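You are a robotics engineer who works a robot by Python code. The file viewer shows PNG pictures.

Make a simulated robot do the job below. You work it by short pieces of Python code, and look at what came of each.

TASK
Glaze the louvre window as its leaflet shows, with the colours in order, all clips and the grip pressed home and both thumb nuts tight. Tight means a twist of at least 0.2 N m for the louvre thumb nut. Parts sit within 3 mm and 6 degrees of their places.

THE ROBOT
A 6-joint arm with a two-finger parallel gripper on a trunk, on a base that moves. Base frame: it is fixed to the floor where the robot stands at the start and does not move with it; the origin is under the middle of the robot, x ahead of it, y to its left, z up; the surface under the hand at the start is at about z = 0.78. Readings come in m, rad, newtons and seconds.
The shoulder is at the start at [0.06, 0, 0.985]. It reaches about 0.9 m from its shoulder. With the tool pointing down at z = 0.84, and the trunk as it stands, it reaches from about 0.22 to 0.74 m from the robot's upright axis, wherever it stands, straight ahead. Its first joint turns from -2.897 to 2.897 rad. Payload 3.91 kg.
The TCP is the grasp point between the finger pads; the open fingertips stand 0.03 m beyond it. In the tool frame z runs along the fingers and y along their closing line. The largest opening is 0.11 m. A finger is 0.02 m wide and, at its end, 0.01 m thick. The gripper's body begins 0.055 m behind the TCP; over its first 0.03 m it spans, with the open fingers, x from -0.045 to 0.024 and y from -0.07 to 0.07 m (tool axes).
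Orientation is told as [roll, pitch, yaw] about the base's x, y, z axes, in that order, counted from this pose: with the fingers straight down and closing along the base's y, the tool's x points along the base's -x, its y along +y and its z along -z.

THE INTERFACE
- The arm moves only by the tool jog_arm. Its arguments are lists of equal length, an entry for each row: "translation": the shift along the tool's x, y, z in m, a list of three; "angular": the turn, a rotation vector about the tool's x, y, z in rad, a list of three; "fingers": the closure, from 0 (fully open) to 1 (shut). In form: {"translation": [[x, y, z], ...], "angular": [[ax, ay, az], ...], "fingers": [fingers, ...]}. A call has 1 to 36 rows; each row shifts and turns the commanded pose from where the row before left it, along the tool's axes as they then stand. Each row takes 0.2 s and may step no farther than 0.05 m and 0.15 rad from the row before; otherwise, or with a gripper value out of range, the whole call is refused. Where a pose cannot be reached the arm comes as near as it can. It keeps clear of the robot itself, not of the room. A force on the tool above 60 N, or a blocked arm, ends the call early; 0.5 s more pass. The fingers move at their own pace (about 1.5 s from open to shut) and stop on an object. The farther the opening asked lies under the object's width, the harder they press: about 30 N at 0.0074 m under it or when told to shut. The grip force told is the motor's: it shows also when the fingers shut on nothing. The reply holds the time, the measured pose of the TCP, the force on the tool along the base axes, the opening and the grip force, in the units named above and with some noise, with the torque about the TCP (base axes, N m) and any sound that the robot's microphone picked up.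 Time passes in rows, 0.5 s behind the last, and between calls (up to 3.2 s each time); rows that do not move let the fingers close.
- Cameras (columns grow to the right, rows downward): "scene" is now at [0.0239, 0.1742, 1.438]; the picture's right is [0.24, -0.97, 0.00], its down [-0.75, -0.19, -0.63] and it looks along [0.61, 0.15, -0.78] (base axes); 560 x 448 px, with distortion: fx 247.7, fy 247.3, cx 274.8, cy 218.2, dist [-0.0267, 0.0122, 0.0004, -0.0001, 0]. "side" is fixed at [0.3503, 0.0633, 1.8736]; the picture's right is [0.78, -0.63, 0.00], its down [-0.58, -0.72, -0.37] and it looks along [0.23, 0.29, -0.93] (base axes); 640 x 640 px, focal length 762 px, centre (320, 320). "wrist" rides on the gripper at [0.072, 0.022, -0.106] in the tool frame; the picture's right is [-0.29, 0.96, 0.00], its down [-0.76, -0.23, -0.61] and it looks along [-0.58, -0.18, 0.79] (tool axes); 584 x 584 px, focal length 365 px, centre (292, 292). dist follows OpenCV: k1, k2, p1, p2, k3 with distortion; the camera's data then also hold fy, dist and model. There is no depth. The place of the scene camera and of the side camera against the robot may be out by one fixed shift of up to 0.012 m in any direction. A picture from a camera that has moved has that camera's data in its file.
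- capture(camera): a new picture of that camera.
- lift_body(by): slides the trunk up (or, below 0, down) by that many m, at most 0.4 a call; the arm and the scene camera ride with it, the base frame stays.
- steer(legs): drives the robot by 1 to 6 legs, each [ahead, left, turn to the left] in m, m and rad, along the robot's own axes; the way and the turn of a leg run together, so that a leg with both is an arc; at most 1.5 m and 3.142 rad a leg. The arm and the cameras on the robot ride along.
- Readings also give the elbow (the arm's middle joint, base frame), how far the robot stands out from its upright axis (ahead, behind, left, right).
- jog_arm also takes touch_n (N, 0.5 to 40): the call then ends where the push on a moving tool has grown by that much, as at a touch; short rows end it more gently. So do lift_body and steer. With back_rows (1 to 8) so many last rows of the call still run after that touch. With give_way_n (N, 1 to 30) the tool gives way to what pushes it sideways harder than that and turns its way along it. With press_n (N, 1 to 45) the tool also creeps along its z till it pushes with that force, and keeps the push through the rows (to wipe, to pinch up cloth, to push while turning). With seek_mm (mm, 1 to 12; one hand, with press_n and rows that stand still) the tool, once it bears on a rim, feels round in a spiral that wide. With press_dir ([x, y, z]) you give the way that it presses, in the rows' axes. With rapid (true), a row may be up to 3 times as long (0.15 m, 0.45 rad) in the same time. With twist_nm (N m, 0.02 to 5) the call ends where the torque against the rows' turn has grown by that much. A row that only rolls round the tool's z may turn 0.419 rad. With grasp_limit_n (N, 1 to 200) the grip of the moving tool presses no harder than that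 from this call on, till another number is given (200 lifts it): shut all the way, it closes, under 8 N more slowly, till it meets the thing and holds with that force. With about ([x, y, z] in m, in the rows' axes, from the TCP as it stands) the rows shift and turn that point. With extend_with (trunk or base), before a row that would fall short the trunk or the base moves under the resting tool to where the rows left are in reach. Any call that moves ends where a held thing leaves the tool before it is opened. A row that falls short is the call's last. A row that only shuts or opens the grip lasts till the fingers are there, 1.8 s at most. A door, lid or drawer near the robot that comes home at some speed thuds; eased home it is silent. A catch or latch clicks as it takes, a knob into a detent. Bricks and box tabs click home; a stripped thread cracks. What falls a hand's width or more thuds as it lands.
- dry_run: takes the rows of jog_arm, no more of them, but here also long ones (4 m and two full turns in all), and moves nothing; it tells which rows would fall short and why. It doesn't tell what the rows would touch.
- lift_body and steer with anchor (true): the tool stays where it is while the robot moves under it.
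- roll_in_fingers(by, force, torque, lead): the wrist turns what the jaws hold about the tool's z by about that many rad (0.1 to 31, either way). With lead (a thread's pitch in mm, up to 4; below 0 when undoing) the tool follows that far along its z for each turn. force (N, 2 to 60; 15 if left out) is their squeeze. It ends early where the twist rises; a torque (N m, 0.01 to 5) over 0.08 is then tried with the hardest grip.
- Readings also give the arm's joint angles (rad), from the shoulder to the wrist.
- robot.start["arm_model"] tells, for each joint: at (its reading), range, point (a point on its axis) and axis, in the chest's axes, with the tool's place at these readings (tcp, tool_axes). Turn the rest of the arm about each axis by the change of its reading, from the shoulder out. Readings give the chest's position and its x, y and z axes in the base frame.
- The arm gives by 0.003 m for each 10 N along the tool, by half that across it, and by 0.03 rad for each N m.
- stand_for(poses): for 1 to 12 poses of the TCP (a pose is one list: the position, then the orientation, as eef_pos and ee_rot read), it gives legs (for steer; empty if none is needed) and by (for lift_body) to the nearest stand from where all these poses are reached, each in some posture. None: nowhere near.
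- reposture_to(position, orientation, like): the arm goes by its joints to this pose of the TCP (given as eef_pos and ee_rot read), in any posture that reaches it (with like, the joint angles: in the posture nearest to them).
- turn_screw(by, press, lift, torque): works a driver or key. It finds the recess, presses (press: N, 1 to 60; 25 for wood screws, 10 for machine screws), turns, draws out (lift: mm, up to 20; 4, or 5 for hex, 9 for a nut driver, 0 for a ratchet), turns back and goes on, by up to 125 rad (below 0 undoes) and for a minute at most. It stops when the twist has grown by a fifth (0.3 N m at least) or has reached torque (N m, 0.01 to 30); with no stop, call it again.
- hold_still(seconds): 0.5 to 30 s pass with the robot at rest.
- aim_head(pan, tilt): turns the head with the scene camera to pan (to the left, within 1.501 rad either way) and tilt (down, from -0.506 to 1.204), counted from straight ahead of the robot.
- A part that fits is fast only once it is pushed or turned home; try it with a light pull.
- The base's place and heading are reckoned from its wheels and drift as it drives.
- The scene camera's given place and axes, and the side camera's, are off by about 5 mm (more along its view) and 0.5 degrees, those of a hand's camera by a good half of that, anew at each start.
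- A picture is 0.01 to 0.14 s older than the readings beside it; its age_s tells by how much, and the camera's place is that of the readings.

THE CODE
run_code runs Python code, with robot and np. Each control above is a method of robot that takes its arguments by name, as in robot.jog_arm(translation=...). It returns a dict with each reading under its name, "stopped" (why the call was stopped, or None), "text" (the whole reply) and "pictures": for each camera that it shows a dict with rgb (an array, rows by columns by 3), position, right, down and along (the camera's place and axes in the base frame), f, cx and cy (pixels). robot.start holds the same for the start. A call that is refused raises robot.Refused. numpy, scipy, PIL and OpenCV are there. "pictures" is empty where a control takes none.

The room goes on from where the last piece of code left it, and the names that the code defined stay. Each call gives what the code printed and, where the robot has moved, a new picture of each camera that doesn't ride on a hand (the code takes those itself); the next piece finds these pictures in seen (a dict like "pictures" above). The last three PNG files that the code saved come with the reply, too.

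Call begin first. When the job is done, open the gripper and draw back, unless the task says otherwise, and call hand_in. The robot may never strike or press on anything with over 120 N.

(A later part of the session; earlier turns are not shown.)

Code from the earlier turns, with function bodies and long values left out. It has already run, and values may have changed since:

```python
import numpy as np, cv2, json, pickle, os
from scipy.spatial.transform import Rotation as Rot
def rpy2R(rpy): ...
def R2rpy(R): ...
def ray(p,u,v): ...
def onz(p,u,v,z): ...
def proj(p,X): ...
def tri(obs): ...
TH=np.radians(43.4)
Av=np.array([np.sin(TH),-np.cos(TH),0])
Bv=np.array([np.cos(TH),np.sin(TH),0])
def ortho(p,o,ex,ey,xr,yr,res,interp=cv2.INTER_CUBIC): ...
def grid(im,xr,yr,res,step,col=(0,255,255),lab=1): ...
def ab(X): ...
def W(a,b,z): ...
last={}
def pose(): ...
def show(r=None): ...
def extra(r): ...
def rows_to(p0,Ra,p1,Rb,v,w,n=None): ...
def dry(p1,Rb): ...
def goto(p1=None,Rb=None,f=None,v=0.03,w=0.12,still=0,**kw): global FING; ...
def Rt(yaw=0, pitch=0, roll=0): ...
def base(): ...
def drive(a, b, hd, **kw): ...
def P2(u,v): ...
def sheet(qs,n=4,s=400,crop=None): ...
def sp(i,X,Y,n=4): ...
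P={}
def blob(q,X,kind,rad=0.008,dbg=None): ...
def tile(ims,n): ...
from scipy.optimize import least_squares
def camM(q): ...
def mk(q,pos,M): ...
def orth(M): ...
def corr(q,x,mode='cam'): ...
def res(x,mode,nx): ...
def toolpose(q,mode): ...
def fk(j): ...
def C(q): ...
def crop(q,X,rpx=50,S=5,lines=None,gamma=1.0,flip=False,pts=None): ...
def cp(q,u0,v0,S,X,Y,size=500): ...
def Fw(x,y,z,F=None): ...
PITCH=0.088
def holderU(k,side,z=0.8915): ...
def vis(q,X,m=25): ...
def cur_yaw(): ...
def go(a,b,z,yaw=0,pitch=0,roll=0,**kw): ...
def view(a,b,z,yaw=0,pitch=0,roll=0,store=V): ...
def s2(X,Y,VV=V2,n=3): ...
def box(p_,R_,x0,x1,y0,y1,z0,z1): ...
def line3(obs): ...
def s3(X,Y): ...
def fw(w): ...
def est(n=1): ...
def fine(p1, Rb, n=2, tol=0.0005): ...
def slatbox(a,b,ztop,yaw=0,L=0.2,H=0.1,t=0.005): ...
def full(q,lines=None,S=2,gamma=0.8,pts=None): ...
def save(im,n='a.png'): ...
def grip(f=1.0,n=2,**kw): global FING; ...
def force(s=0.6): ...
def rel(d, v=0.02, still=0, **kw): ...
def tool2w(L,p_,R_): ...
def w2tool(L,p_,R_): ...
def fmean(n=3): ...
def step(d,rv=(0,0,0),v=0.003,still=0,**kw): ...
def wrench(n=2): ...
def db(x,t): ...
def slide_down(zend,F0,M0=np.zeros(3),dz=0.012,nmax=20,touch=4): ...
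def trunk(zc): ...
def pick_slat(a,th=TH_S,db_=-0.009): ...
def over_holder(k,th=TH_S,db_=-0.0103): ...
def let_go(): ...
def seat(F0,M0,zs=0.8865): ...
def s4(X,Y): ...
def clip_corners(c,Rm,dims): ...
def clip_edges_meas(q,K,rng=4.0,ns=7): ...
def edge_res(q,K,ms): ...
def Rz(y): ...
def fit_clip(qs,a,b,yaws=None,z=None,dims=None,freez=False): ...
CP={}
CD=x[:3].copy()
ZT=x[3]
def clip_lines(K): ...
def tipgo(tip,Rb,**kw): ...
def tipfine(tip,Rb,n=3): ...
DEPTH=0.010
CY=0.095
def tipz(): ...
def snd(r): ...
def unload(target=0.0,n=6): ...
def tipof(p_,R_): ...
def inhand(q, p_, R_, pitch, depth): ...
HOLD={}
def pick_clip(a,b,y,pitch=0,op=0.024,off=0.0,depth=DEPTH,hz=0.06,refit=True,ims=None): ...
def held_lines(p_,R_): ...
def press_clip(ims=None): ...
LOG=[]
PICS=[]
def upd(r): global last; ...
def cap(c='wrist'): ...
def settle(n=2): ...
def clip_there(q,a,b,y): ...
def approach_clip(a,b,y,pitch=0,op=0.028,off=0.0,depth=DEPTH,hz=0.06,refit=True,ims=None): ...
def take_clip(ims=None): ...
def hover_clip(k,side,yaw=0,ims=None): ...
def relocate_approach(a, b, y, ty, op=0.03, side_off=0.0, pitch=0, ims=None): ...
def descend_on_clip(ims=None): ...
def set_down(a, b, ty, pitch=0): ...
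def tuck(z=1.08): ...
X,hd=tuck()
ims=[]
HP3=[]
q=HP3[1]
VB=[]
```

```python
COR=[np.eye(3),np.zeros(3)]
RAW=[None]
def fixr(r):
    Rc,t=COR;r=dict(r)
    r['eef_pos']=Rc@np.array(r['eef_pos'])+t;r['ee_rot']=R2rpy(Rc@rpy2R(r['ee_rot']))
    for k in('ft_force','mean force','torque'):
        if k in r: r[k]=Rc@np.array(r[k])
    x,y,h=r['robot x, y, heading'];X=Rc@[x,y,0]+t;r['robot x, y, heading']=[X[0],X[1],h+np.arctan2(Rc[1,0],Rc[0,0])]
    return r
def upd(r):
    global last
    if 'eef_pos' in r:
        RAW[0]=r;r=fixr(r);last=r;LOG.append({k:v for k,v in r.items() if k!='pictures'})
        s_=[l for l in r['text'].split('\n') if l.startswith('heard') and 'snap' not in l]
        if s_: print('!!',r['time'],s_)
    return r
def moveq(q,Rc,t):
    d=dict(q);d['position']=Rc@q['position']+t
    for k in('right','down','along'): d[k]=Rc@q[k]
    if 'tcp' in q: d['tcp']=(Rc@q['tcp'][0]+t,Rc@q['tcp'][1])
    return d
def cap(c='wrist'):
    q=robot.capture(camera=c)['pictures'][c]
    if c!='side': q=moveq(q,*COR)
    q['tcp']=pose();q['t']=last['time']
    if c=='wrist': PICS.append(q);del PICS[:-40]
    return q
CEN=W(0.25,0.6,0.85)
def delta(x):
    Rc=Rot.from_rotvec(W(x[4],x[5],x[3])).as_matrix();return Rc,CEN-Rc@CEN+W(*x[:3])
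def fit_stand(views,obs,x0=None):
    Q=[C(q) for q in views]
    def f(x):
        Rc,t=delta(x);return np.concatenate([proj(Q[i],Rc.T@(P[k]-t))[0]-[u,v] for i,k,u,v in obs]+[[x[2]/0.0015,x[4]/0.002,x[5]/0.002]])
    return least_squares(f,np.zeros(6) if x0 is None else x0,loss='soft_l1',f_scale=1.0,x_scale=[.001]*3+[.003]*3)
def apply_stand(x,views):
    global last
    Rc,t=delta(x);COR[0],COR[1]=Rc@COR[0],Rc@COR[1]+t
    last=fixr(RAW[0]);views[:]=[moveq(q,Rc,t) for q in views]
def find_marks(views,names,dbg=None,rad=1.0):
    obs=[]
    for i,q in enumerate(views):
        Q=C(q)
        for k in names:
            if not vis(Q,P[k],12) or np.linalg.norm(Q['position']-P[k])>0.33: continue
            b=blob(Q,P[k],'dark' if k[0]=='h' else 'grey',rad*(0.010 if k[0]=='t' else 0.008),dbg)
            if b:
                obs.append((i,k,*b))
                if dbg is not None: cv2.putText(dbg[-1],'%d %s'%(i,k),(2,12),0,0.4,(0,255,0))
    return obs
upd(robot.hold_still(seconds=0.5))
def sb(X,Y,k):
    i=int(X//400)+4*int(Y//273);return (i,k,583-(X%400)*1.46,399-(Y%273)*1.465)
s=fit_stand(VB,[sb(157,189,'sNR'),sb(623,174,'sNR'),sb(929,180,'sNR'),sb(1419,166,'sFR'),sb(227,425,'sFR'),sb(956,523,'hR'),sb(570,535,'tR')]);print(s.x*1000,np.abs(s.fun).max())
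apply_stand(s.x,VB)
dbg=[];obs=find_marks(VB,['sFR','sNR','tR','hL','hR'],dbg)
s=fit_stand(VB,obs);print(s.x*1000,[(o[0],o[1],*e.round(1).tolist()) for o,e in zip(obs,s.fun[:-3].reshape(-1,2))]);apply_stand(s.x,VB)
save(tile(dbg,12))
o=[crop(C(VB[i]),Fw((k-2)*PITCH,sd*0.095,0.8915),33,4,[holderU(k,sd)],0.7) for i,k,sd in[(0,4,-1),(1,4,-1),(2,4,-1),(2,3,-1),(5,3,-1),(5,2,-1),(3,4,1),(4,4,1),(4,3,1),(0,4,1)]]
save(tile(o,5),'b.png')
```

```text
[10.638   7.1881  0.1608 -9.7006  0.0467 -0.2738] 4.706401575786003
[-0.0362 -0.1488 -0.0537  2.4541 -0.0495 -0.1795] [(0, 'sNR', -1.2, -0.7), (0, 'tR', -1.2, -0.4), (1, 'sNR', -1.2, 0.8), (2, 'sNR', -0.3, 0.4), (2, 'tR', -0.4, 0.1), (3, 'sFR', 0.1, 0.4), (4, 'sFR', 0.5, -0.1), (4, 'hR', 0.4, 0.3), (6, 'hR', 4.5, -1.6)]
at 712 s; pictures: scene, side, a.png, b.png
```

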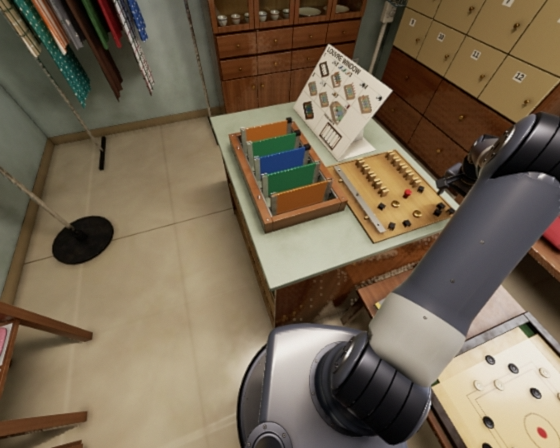

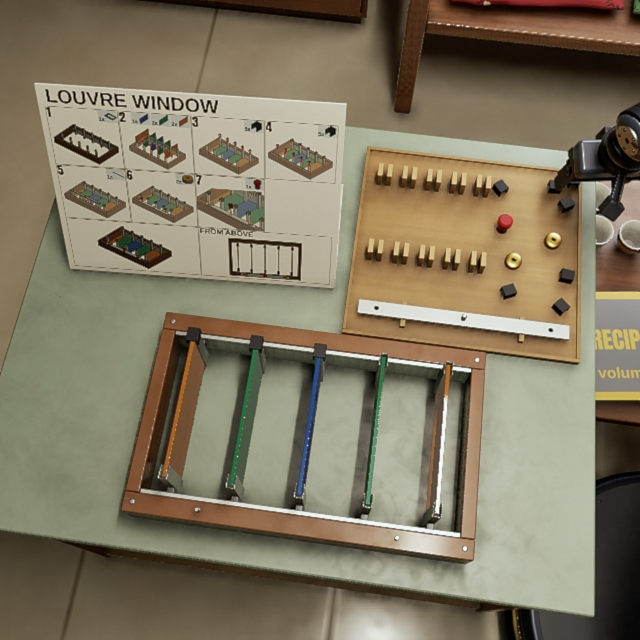

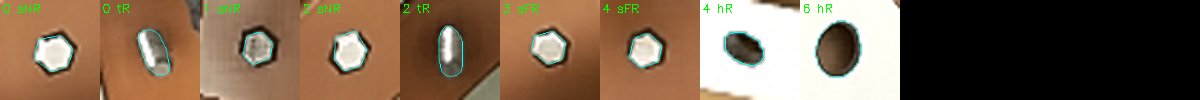

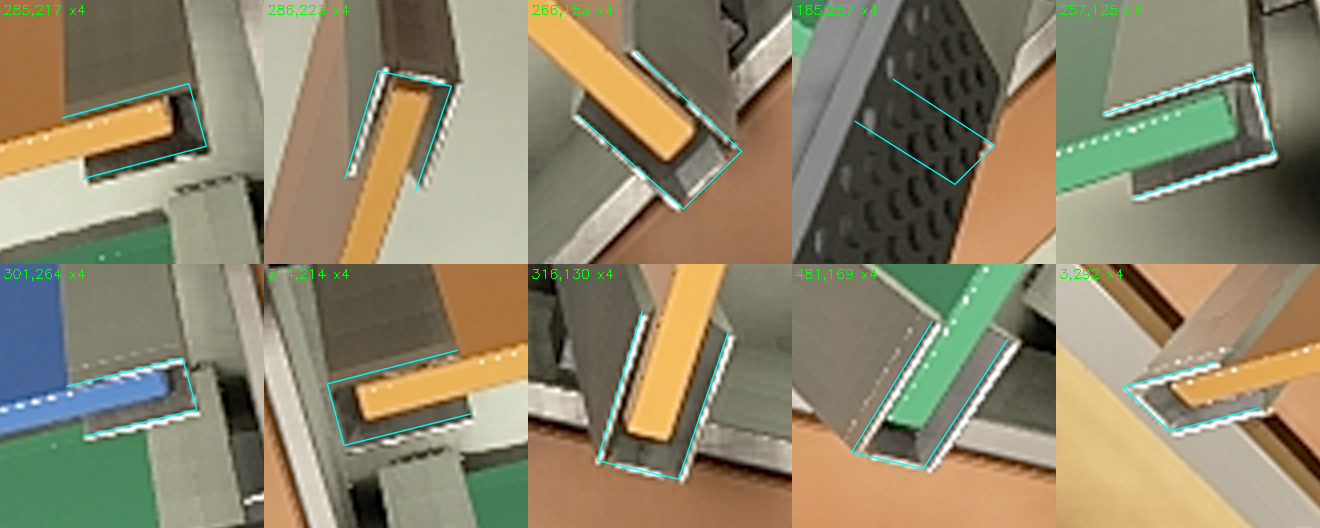

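```python
QB=[C(q) for q in VB]
def sbq(X,Y):
    i,_,u,v=sb(X,Y,'');return (QB[i],u,v)
for k,o in dict(c6=[(220,660),(457,712)],c7=[(279,742),(567,683),(1411,384)],c8=[(252,783),(592,711),(1420,417)],c9=[(321,778),(599,664),(1446,380)]).items():
    X,e=tri([sbq(*xy) for xy in o]);bst=fit_clip(QB[6:],*ab(X)[:2]);CP[k]=bst[1][:3];print(k,ab(X),bst[0].round(),bst[3],bst[1][:2],np.degrees(bst[1][2]).round(1))
for k in('c3','c4','c5'):
    bst=fit_clip(QB[3:],*CP[k][:2],[CP[k][2]]);print(k,bst[0].round(),bst[3],bst[1][:3]-CP[k])
for k,o in dict(nut1=[(1005,370),(1244,523),(85,727)],nut2=[(1359,492),(148,790)],grip=[(1028,316),(1276,425),(150,677)]).items():
    X,e=tri([sbq(*xy) for xy in o]);print(k,ab(X),ab(P[k]))
xr=(0.35,0.55);yr=(0.94,1.08)
im=ortho(QB[8],[0,0,0.7955],Av,Bv,xr,yr,0.0002);im2=ortho(QB[9],[0,0,0.7955],Av,Bv,xr,yr,0.0002)
def drawtop(im,xr,yr,res,polys,col=(0,255,255)):
    for Pl in polys:
        uv=np.array([[(x-xr[0])/res,(yr[1]-y)/res] for x,y in Pl]);cv2.polylines(im,[uv.astype(np.int32)],True,col,1,cv2.LINE_AA)
    return im
def rect(a,b,y,x0,x1,y0,y1):
    c,s_=np.cos(y),np.sin(y);return [(a+c*x-s_*v,b+s_*x+c*v) for x,v in((x0,y0),(x1,y0),(x1,y1),(x0,y1))]
pol=[rect(*CP[k],-.0084,.0084,-.01,.01) for k in('c6','c7','c8','c9')]
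pf=[rect(*CP[k],s*0.013,s*0.025,-.01,.01) for k in('c6','c7','c8','c9') for s in(-1,1)]
save(np.vstack([grid(drawtop(drawtop(i,xr,yr,0.0002,pol),xr,yr,0.0002,pf,(255,0,255)),xr,yr,0.0002,0.02) for i in(im,)]))
```

```text
c6 [0.391  0.9988 0.8012] 31.0 39 [0.3902 0.9993] 128.2
c7 [0.4781 1.0153 0.7967] 49.0 82 [0.4788 1.0126] 93.1
c8 [0.4977 0.9832 0.7988] 74.0 98 [0.4971 0.9809] 120.3
c9 [0.5086 1.0298 0.7991] 39.0 63 [0.509  1.0291] 182.8
c3 42.0 69 [0.     0.0003 0.0024]
c4 34.0 38 [-0.0007  0.0013  0.002 ]
c5 37.0 42 [-0.0008  0.0015 -0.0007]
nut1 [0.4176 0.8682 0.7991] [0.4173 0.8688 0.7964]
nut2 [0.4781 0.9125 0.7967] [0.4782 0.9139 0.7955]
grip [0.3954 0.9286 0.812 ] [0.3977 0.928  0.8129]
at 712 s; pictures: a.png
```

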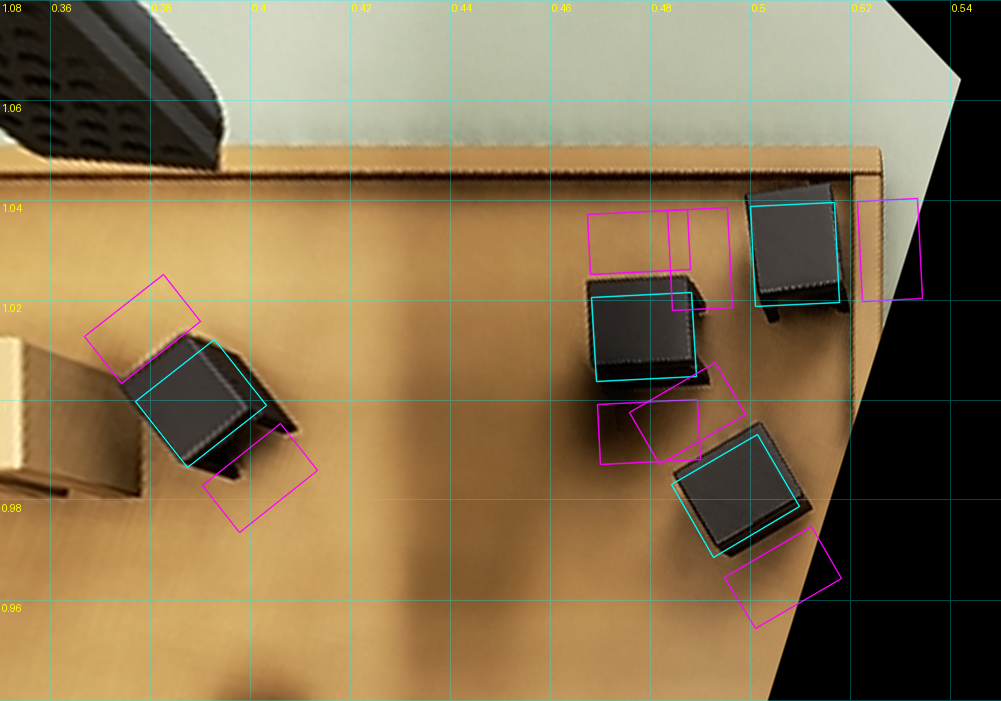

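```python
bst=fit_clip(QB[6:],*CP['c6'][:2],[np.radians(38)]);print(bst);CP['c6']=bst[1][:3]
print('rim corner',[ (ab(X),np.abs(e).max()) for X,e in [tri([sbq(362,798),sbq(612,653),sbq(1461,377),sbq(1178,328)])]])
ims=[]
try: approach_clip(*CP['c7'],pitch=0,op=0.026,off=-0.004,ims=ims)
finally:
    if ims: save(cv2.resize(ims[0],None,fx=1.6,fy=1.6))
```

```text
(np.float64(27.52023113463722), array([0.3908, 0.9984, 0.535 , 0.8029]), np.float64(0.6229791306892583), 46)
rim corner [(array([0.5227, 1.0513, 0.7889]), np.float64(8.5))]
refit [-0.6  0.5] -0.1 51.0 61 0.19
at 722 s; pictures: scene, side, a.png
```

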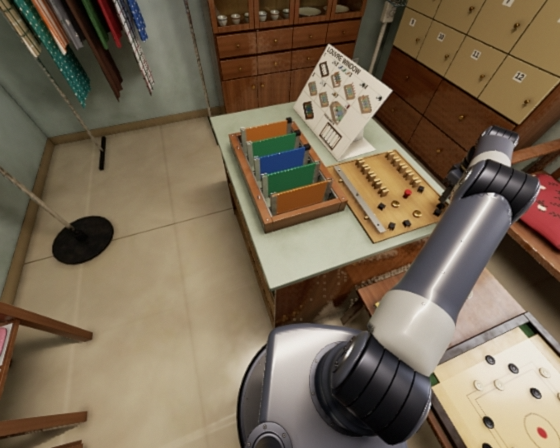

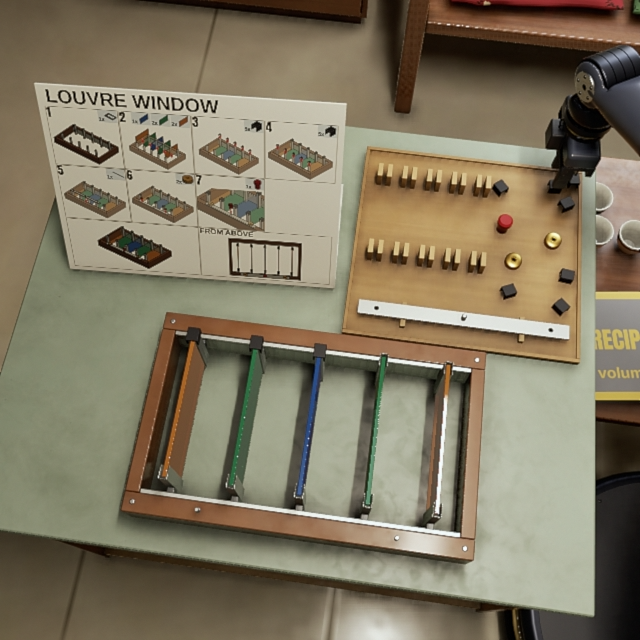

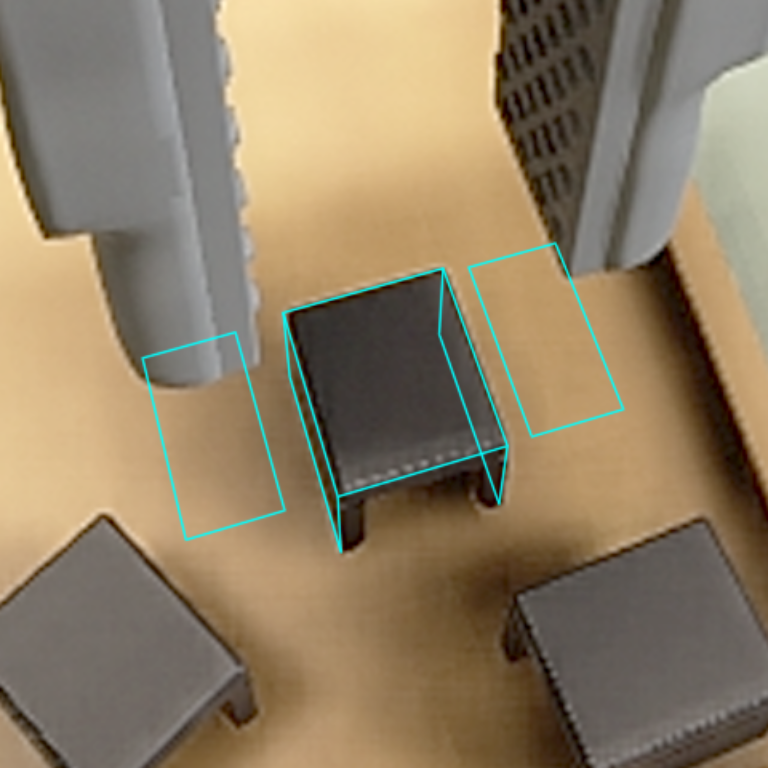

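```python
ims=[]
try:
    take_clip(ims)
    rel([0,0,0.02])
    hover_clip(3,1,ims=ims)
    ok=press_clip(ims);print(ok)
    if ok:
        rel([0,0,0.02]);approach_clip(*CP['c8'],pitch=0,op=0.028,ims=ims)
finally:
    if ims: save(tile([cv2.resize(i,(400,400)) for i in ims],4))
```

```text
[-0.8 -0.6 22.3] True   [-0.6 -1.  11.9] True   [-0.3  0.7  5.1] True   [-0.4 -1.7 -0.3] True
held 0.0164 [-0.5 -0.   0.1] depth 0.0102
in hand [ -0.0045   0.0002 176.587 ]
['4.5:-0.2/0.1', '1.9:-0.2/-0.1', '1.4:0.6/1.9 heard: snap', '1.4:0.1/5.1', '1.4:2.4/6.5', '1.4:0.8/7.9', '1.4:0.3/10.1']
pull [-0.5 -1.5 -3.2] dz 0.0014
True
refit [0.2 0.9] 0.6 54.0 70 0.4
at 779 s; pictures: scene, side, a.png
```

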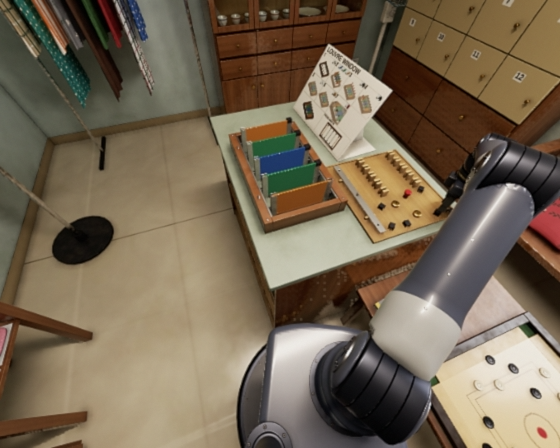

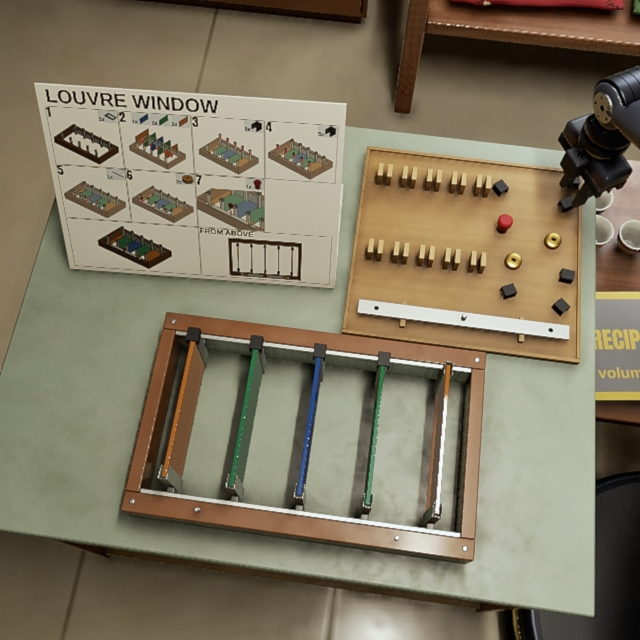

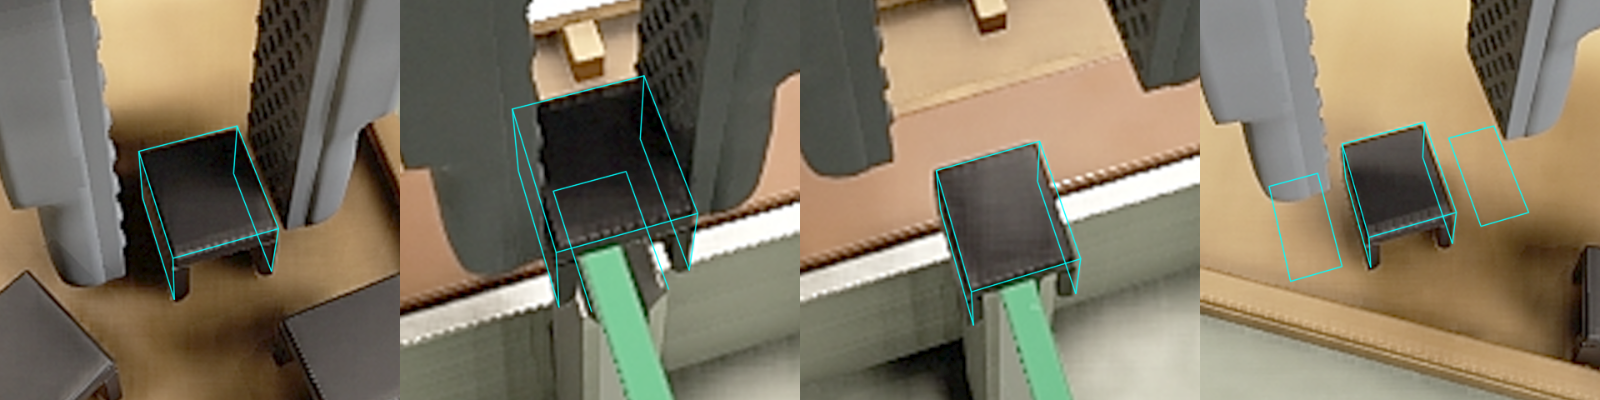

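```python
qrim=C(PICS[-1])
fwd=-HOLD['Rc'][:,0];HOLD['tip']=HOLD['tip']+fwd*0.003;HOLD['off']=-0.003;step(ab(fwd*0.003),still=1)
ims=[]
try:
    take_clip(ims)
    rel([0,0,0.02])
    hover_clip(4,1,ims=ims)
    ok=press_clip(ims);print(ok)
finally:
    if ims: save(tile([cv2.resize(i,(400,400)) for i in ims],3))
o=[]
for z in (0.791,0.794,0.797):
    o.append(np.vstack([ortho(q,[0,0,z],Av,Bv,(0.505,0.54),(0.985,0.997),0.0001) for q in (qrim,QB[9],QB[7],QB[6])]))
save(np.hstack(o),'b.png')
```

```text
[ 0.4  0.7 22.9] True   [-0.4  0.6 12.8] True   [-0.4 -1.7  6.8] True   [-2.3  1.4 -0.2] True
held 0.0162 [-0. -0. -0.] depth 0.0101
in hand [ -0.0039   0.0001 171.778 ]
['3.2:0.3/0.2', '3.3:-0.0/-0.1', '0.8:-1.2/1.5', '1.9:-0.9/2.7 heard: snap', '1.9:-0.7/6.3', '1.9:-0.7/6.2', '1.9:-0.1/10.5']
pull [ 0.1  0.5 -3.3] dz 0.0019
True
at 825 s; pictures: scene, side, a.png, b.png
```

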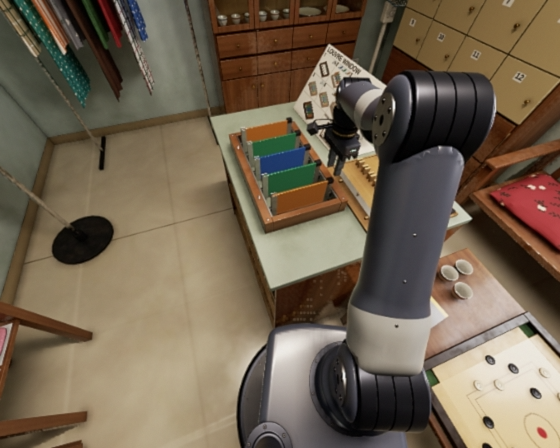

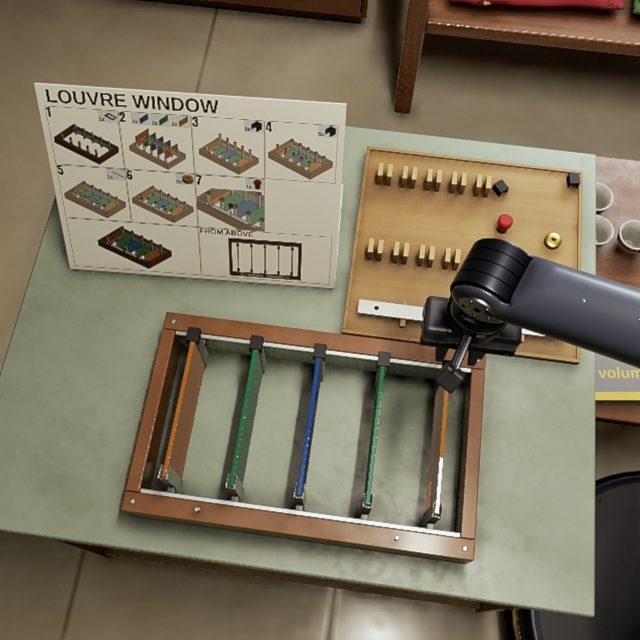

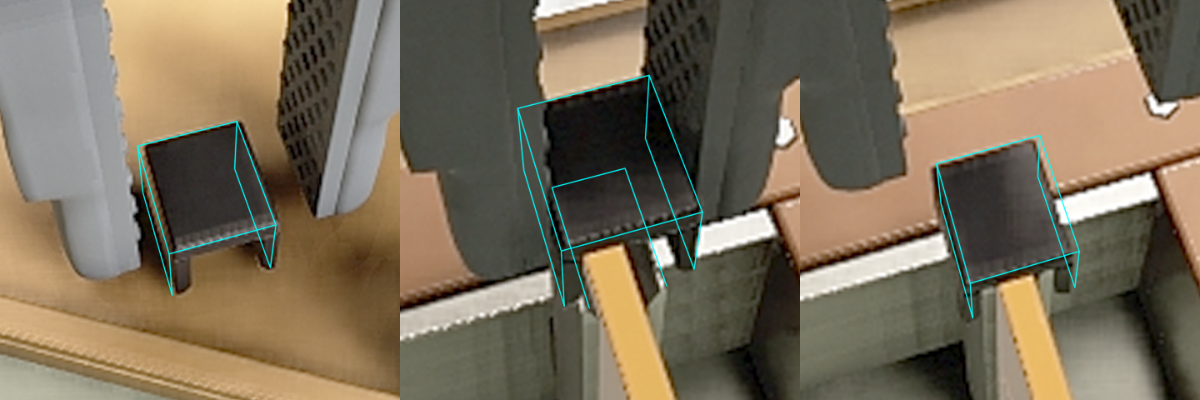

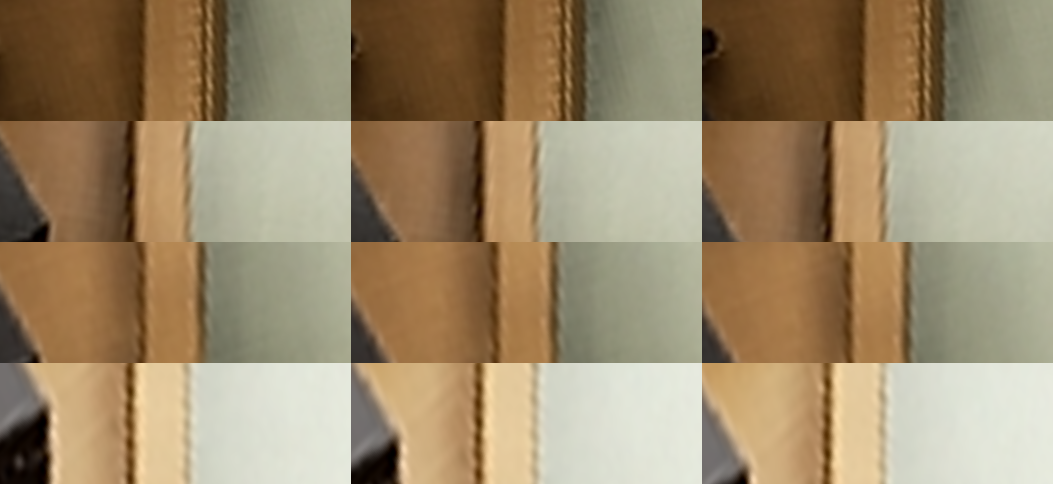

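```python
ims=[]
try:
    rel([0,0,0.02])
    a,b,y=CP['c9'];approach_clip(a,b,y-np.pi,pitch=0,op=0.027,depth=0.0075,ims=ims)
    take_clip(ims)
    rel([0,0,0.02])
    hover_clip(4,-1,ims=ims)
    ok=press_clip(ims);print(ok)
    if ok:
        rel([0,0,0.02]);a,b,y=CP['c6'];relocate_approach(a,b,np.radians(37),127,op=0.028,side_off=-0.003,ims=ims)
finally:
    if ims: save(tile([cv2.resize(i,(400,400)) for i in ims[:4]],4))
    if len(ims)>4: save(cv2.resize(ims[4],None,fx=1.5,fy=1.5),'b.png')
```

```text
refit [-1.  3.] 0.3 38.0 67 0.74
   [ 0.2  1.5 22.1] True   [ 1.4  0.5 13.5] True   [-0.3 -1.3  5.6] True   [0.  0.1 0.5] True
held 0.0161 [ 0.5 -0.   0.1] depth 0.0072
in hand [ -0.0018   0.0002 106.5269]
['3.0:-0.4/0.1', '3.0:-0.3/-0.1', '3.3:-0.5/0.1', '-0.4:-0.5/0.0', '-0.3:-1.5/1.8 heard: snap', '-0.4:-2.0/5.9', '-0.4:-1.6/8.8']
pull [-3.2  2.1 -2.3] dz -0.0003
True
t884 abz [0.385  0.9691 0.941 ] rpy [   0.    -0.3 -149.8] F [ 0.2 -0.6  0. ] M [-0.06 -0.   -0.04] w 0.05 0.0 stop None out of reach, approached as far as the arm can: row 19 (row 19: joint 3 at its end (1 is at the shoulder); short by 0.032 m and 0.122 rad) | joints allow a turn about the tool's z of: [4.363, -1.571]
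Traceback (most recent call last):
  File "code61", line 11, in <module>
    rel([0,0,0.02]);a,b,y=CP['c6'];relocate_approach(a,b,np.radians(37),127,op=0.028,side_off=-0.003,ims=ims)
                                   ~~~~~~~~~~~~~~~~~^^^^^^^^^^^^^^^^^^^^^^^^^^^^^^^^^^^^^^^^^^^^^^^^^^^^^^^^^
  File "code51", line 6, in relocate_approach
    r=tipgo(tip+[0,0,0.06],Rc,v=0.015,still=3);assert 'short' not in r['text'],r['text']
                                                      ^^^^^^^^^^^^^^^^^^^^^^^^
AssertionError: time: 884.5
eef_pos: [0.9629, 0.3963, 0.9211]
ee_rot: [-0.006, -0.004, 2.905]
ft_force: [0.2, 0.1, 0.6]
torque: [-0.01, -0.01, -0.02]
grip_width: 0.05
grip_force: 0.0
joint angles: [0.447, 1.391, 0.0, 0.052, 0.003, 1.688, -1.463]
elbow: [0.9193, 0.058, 1.1166]
out of reach, approached as far as the arm can: row 2 (row 2: joint 3 at its end (1 is at the shoulder); short by 0.007 m and 0.017 rad)
joints allow a turn about the tool's z of: [4.363, -1.396]
trunk travel left (down, up): [-0.461, 0.129]
robot x, y, heading: [0.894, -0.3501, 1.89]
stands out: [0.745, 0.296, 0.296, 0.372]
chest position: [0.8939, -0.3475, 1.0214]
chest axes: [[-0.3142, 0.9494, -0.0014], [-0.9494, -0.3142, 0.0003], [-0.0001, 0.0014, 1.0]]
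head pan, tilt: [0.099, 0.949]
at 885 s; pictures: scene, side, a.png
```

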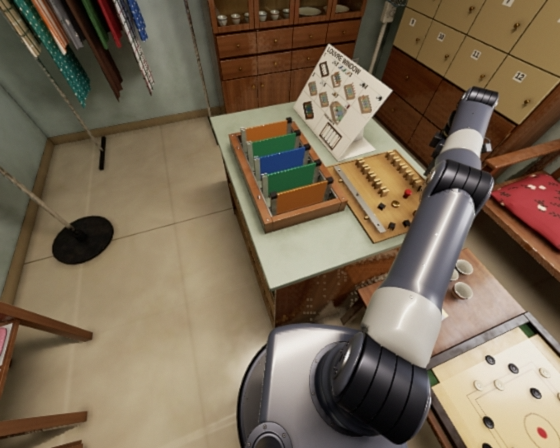

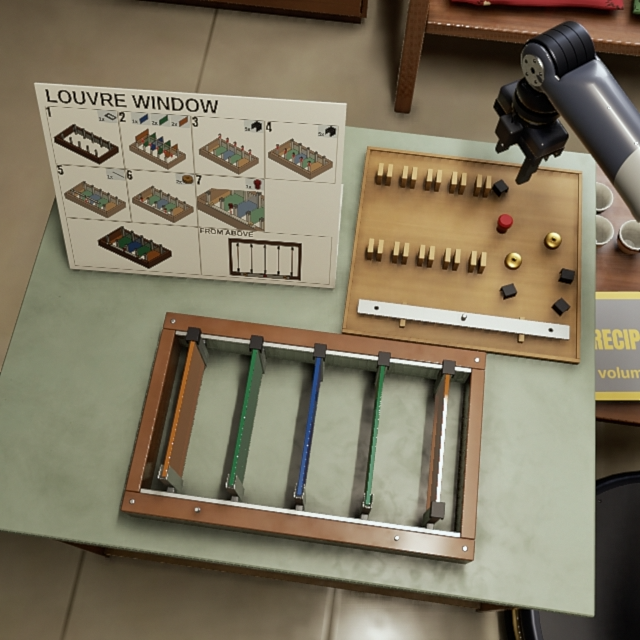

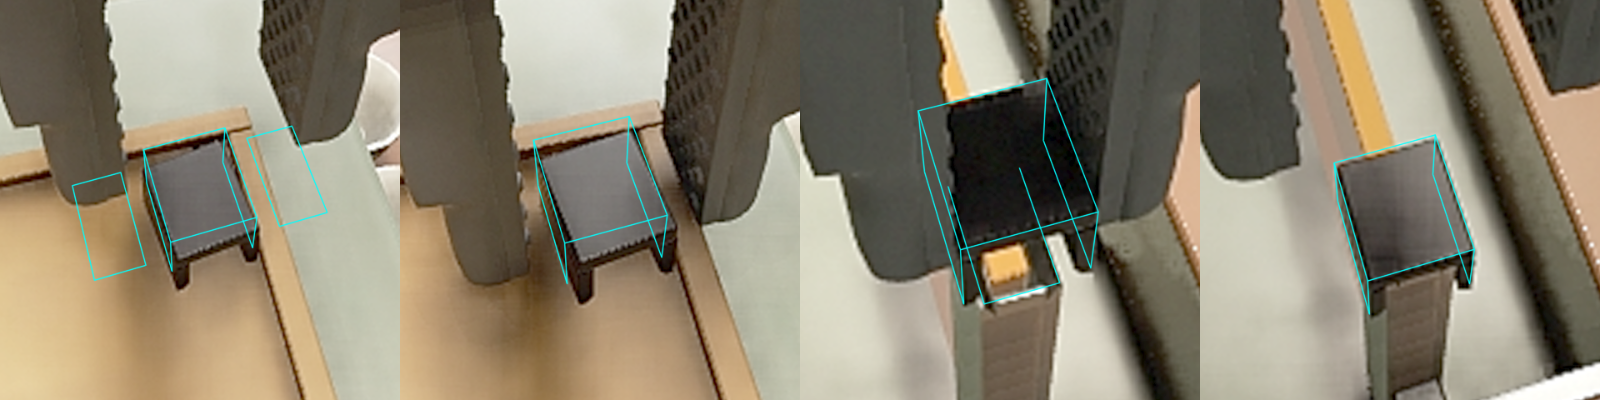

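```python
def relocalize(vs,names=('sFR','sNR','sNL','sFL','tR','tL'),wide=False):
    VV=[]
    for v in vs:
        d=dry(W(*v[:3]),Rt(*v[3:]))
        if 'every' in d or abs(v[3]-cur_yaw())>150: view(*v,store=VV)
        else: print(v,d)
    dbg=[]
    if wide:
        obs=find_marks(VV,names,None,2.2);s=fit_stand(VV,obs);print('coarse',len(obs),(s.x*1000).round(1),np.abs(s.fun).max().round(1));apply_stand(s.x,VV)
    obs=find_marks(VV,names,dbg);s=fit_stand(VV,obs);print('fine',(s.x*1000).round(1),[(o[0],o[1],*e.round(1).tolist()) for o,e in zip(obs,s.fun[:-3].reshape(-1,2))]);apply_stand(s.x,VV)
    return VV,dbg
goto(W(0.46,0.88,0.96),Rt(100,0),f=0.3,v=0.02,still=1)
drive(0.868,0.440,58)
VV,dbg=relocalize([(0.34,0.66,0.965,90,0),(0.33,0.66,0.965,30,0),(0.34,0.43,0.965,70,0),(0.30,0.44,0.965,150,0),(0.24,0.43,0.965,110,0)])
print(dry(W(0.391,0.998,0.883),Rt(127,0)))
```

```text
base [0.8689 0.4398] 58.1 out [0.628, 0.296, 0.296, 0.301] None 
fine [-0.4  1.7  0.1 -1.4  0.1 -0. ] [(0, 'sFR', 0.1, 0.2), (1, 'sFR', -0.1, 0.1), (2, 'sNR', 0.8, 0.3), (2, 'tR', 0.4, 0.6), (3, 'sNR', 0.0, -0.1), (3, 'tR', 0.0, -0.4), (4, 'tR', -0.1, -1.1)]
every row is in reach
at 901 s; pictures: scene, side
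```

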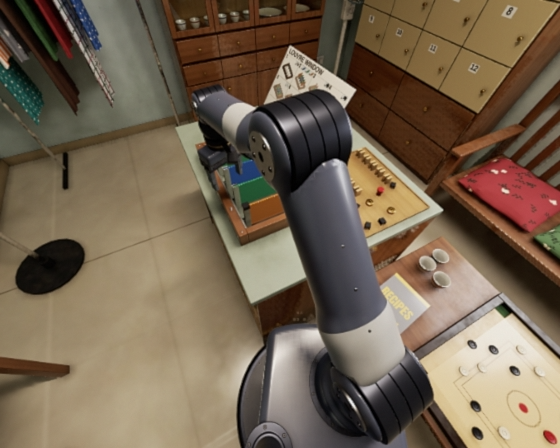

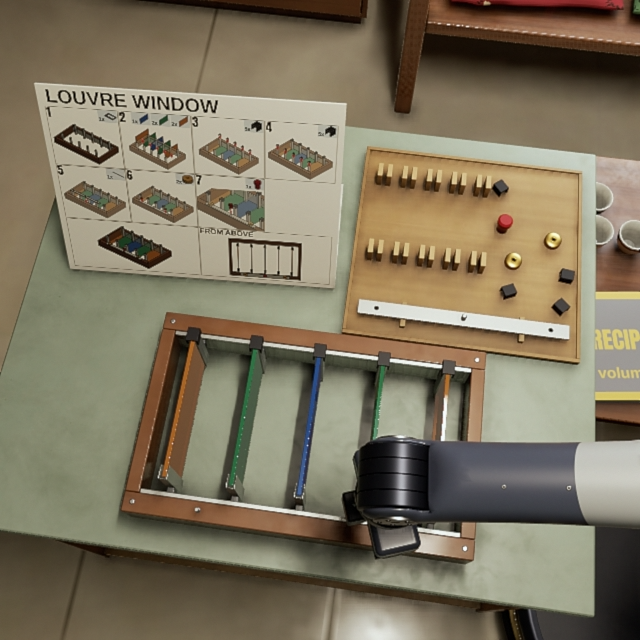

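```python
def relocate_approach(a,b,y,ty,op=0.030,side_off=0.0,pitch=0,ims=None,pre=0.08):
    Rc=Rt(ty,pitch);tip=W(a,b,ZT-DEPTH)
    go(*ab(tip+[0,0,pre]-0.03*Rc[:,2]),ty,pitch,f=fw(0.05),v=0.015,still=2)
    r=tipgo(tip+[0,0,0.06],Rc,v=0.01,still=3);assert 'short' not in r['text'],r['text']
    qs=[]
    for d in ([0,0,0],[0,0,-0.006],[0,0,-0.006]):
        if any(d): step(d,v=0.003,still=1)
        qs.append(C(cap()))
    bst=fit_clip(qs,a,b,[y,y+0.1,y-0.1]);x=bst[1];print('refit',((x[:2]-[a,b])*1000).round(1),np.degrees(x[2]-y).round(1),bst[0].round(),bst[3],bst[2].round(2))
    assert bst[0]>25 and np.hypot(x[0]-a,x[1]-b)<0.005
    ty+=np.degrees(x[2]-y);a,b,y=x[:3];Rc=Rt(ty,pitch);fwd=-Rt(ty,0)[:,0]
    tip=W(a,b,ZT-DEPTH)+fwd*side_off
    grip(fw(op),3)
    tipgo(tip+[0,0,0.038],Rc,v=0.004,still=2);(p_,R_),q=tipfine(tip+[0,0,0.038],Rc,2)
    HOLD.clear();HOLD.update(pitch=pitch,depth=DEPTH,off=-side_off,tip=tip,Rc=Rc,c=(a,b,y),ty=ty)
    ft=[[tip+[0,0,dz]+Rc@np.array([sx*0.01,s*(op/2+e),0]) for sx,e in((-1,0),(1,0),(1,0.012),(-1,0.012),(-1,0))] for s in(-1,1) for dz in (-0.0055,)]
    if ims is not None: ims.append(crop(C(q),tip,80,3,clip_lines(clip_corners(W(a,b,ZT),Rz(y),CD))+ft,0.6,True))
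ims=[]
go(0.44,0.93,0.94,120,0,still=1)
try: relocate_approach(0.3905,0.999,np.radians(37),127,op=0.028,side_off=-0.003,ims=ims)
finally:
    if ims: save(cv2.resize(ims[0],None,fx=1.6,fy=1.6))
```

```text
refit [-0.7 -0.3] 2.6 59.0 82 0.42
at 914 s; pictures: scene, side, a.png
```

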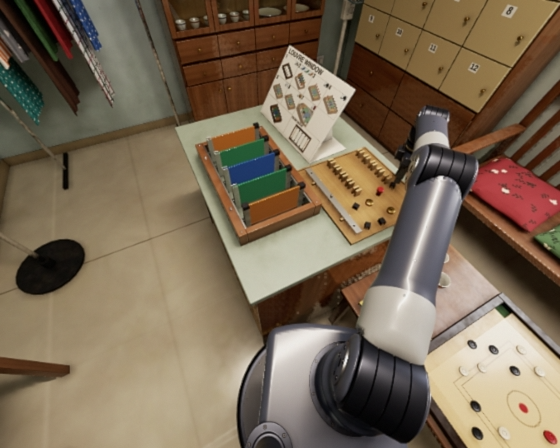

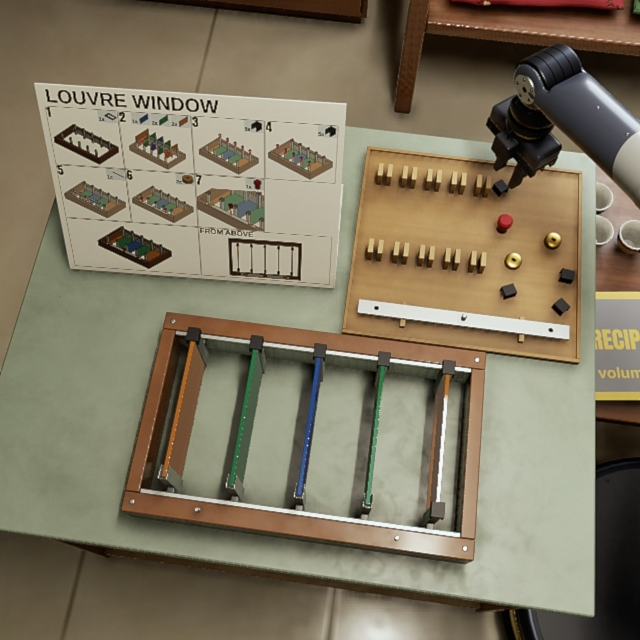

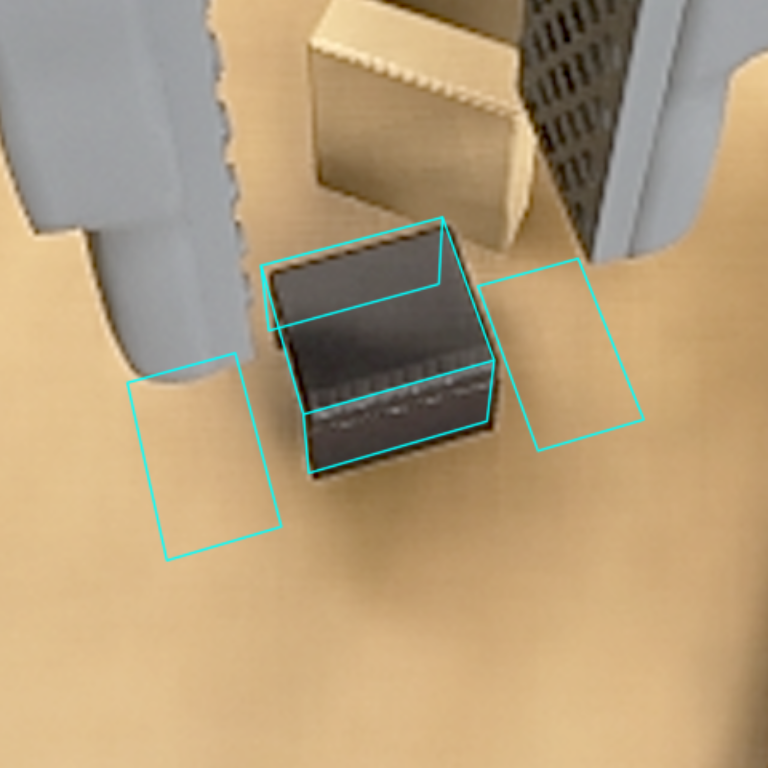

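```python
ims=[]
try:
    p_,R_=descend_on_clip(ims);HOLD['depth']=ZT-tipof(p_,R_)[2]
    grip(1.0,3);print(last['grip_width'],wrench(1)[0]);assert 0.018<last['grip_width']<0.021
    rel([0,0,0.045],v=0.006,still=1)
    set_down(0.46,0.975,130)
    approach_clip(0.46,0.975,np.radians(40),ims=ims)
    take_clip(ims);rel([0,0,0.02])
    hover_clip(3,-1,ims=ims)
    ok=press_clip(ims);print(ok)
    if ok:
        rel([0,0,0.02]);approach_clip(*CP['c5'],ims=ims)
finally:
    if ims: save(tile([cv2.resize(i,(400,400)) for i in ims],3))
```

```text
[ 1.4 -0.6 22.1] True   [ 0.7 -1.4 13.3] True   [-0.8  0.1  4.5] True   [-2.6 -1.   1.1] True
0.0193 [0.0085 0.283  0.35  ]
down [ 0.   0.1 -0.3] True [-0.3661 -0.0778 -0.3902]
refit [0.9 0.3] -0.8 54.0 81 0.45
   [ 0.1 -0.1 20.1] True   [ 1.2  1.4 14.6] True   [0.5 1.3 6.4] True   [ 1.6 -0.2 -0.5] True
held 0.0163 [-0.  -0.1  0. ] depth 0.0103
in hand [  0.0011   0.0001 151.7952]
['2.5:2.2/0.7', '1.7:0.1/0.2', '0.3:-0.9/2.2 heard: snap', '0.3:-1.4/4.4', '0.3:-1.2/6.6', '0.3:-1.2/6.1', '0.3:-0.9/8.3']
pull [-0.5  0.1 -2.7] dz 0.0003
True
refit [-0.2  1.6] -0.0 56.0 60 0.27
at 1002 s; pictures: scene, side, a.png
```

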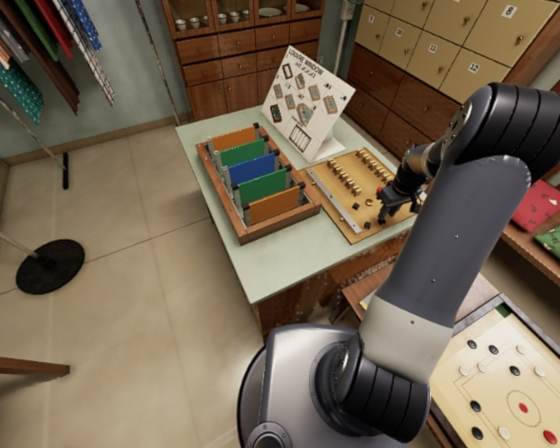

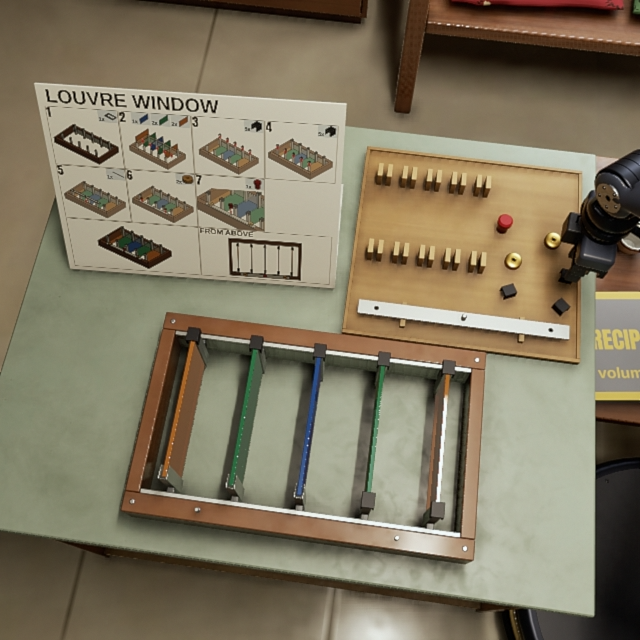

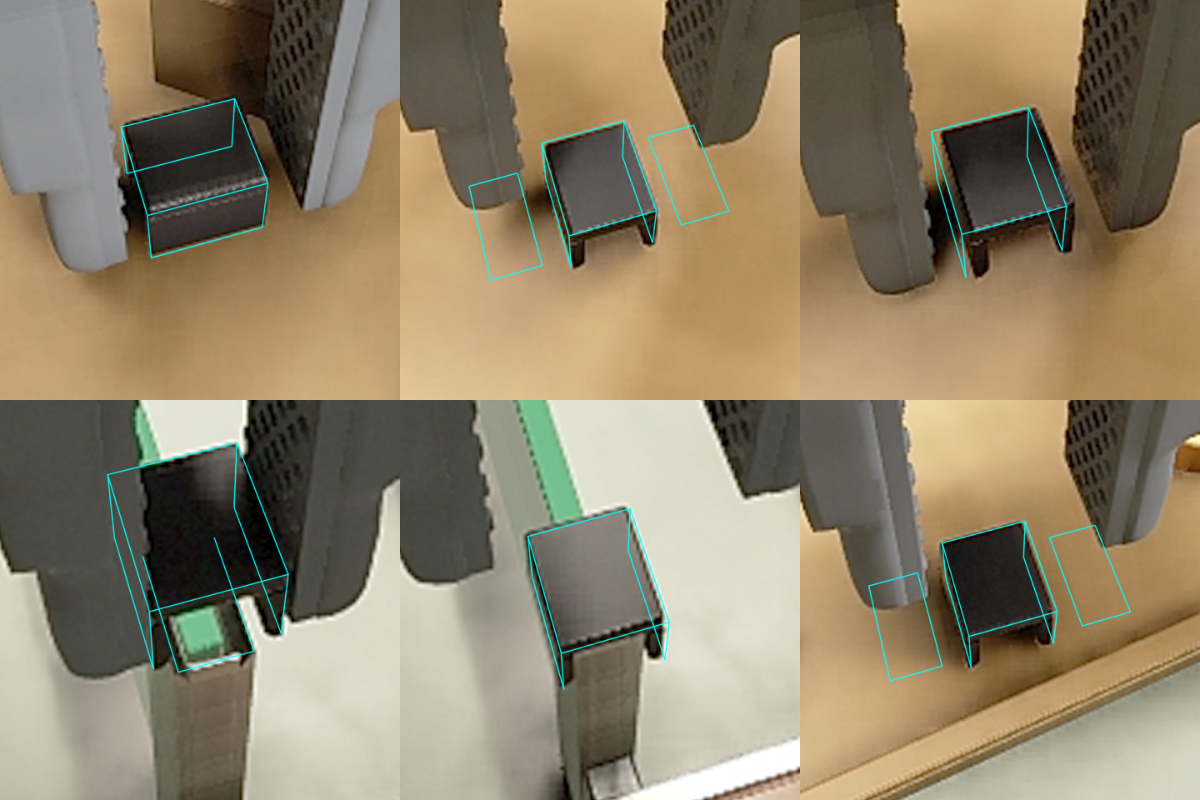

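```python
ims=[]
try:
    take_clip(ims);rel([0,0,0.03])
    go(0.35,0.5,0.975,30,0);trunk(1.12)
    d=dry(Fw(0,-CY,0.965),Rt(0,0));print(d);assert 'every' in d
    d=dry(Fw(0,-CY,0.905),Rt(0,0));print(d);assert 'every' in d
    hover_clip(2,-1,ims=ims)
    ok=press_clip(ims);print(ok)
    if ok:
        go(0.35,0.55,0.98,40,0,f=0.2);trunk(1.02)
        VN=[]
        for v in [(0.43,0.88,0.875,90,15),(0.42,0.90,0.88,0,15),(0.41,0.92,0.89,60,30),(0.47,0.91,0.87,30,0)]: view(*v,store=VN)
        QN=[C(q) for q in VN]
        save(tile([crop(q,W(*x),45,4,None,0.8,True) for x in [(0.4176,0.868,0.795),(0.396,0.928,0.80)] for q in QN],4),'b.png')
finally:
    if ims: save(tile([cv2.resize(i,(400,400)) for i in ims],3))
```

```text
[-0.1  0.6 22.8] True   [-0.3 -0.1 12.8] True   [-1.5 -0.5  6.5] True   [1.1 0.7 0.1] True
held 0.0162 [-0.   0.   0.2] depth 0.0099
in hand [  0.0007   0.0003 179.2951]
every row is in reach
every row is in reach
['5.2:-0.0/-0.1', '1.1:1.6/-0.0', '1.3:0.5/0.4', '1.7:-1.8/2.6 heard: snap', '1.6:-3.2/6.2', '1.6:-2.8/7.7', '1.6:-2.3/9.2']
pull [-4.9 -1.6 -1.7] dz 0.0016
True
at 1065 s; pictures: scene, side, b.png, a.png
```

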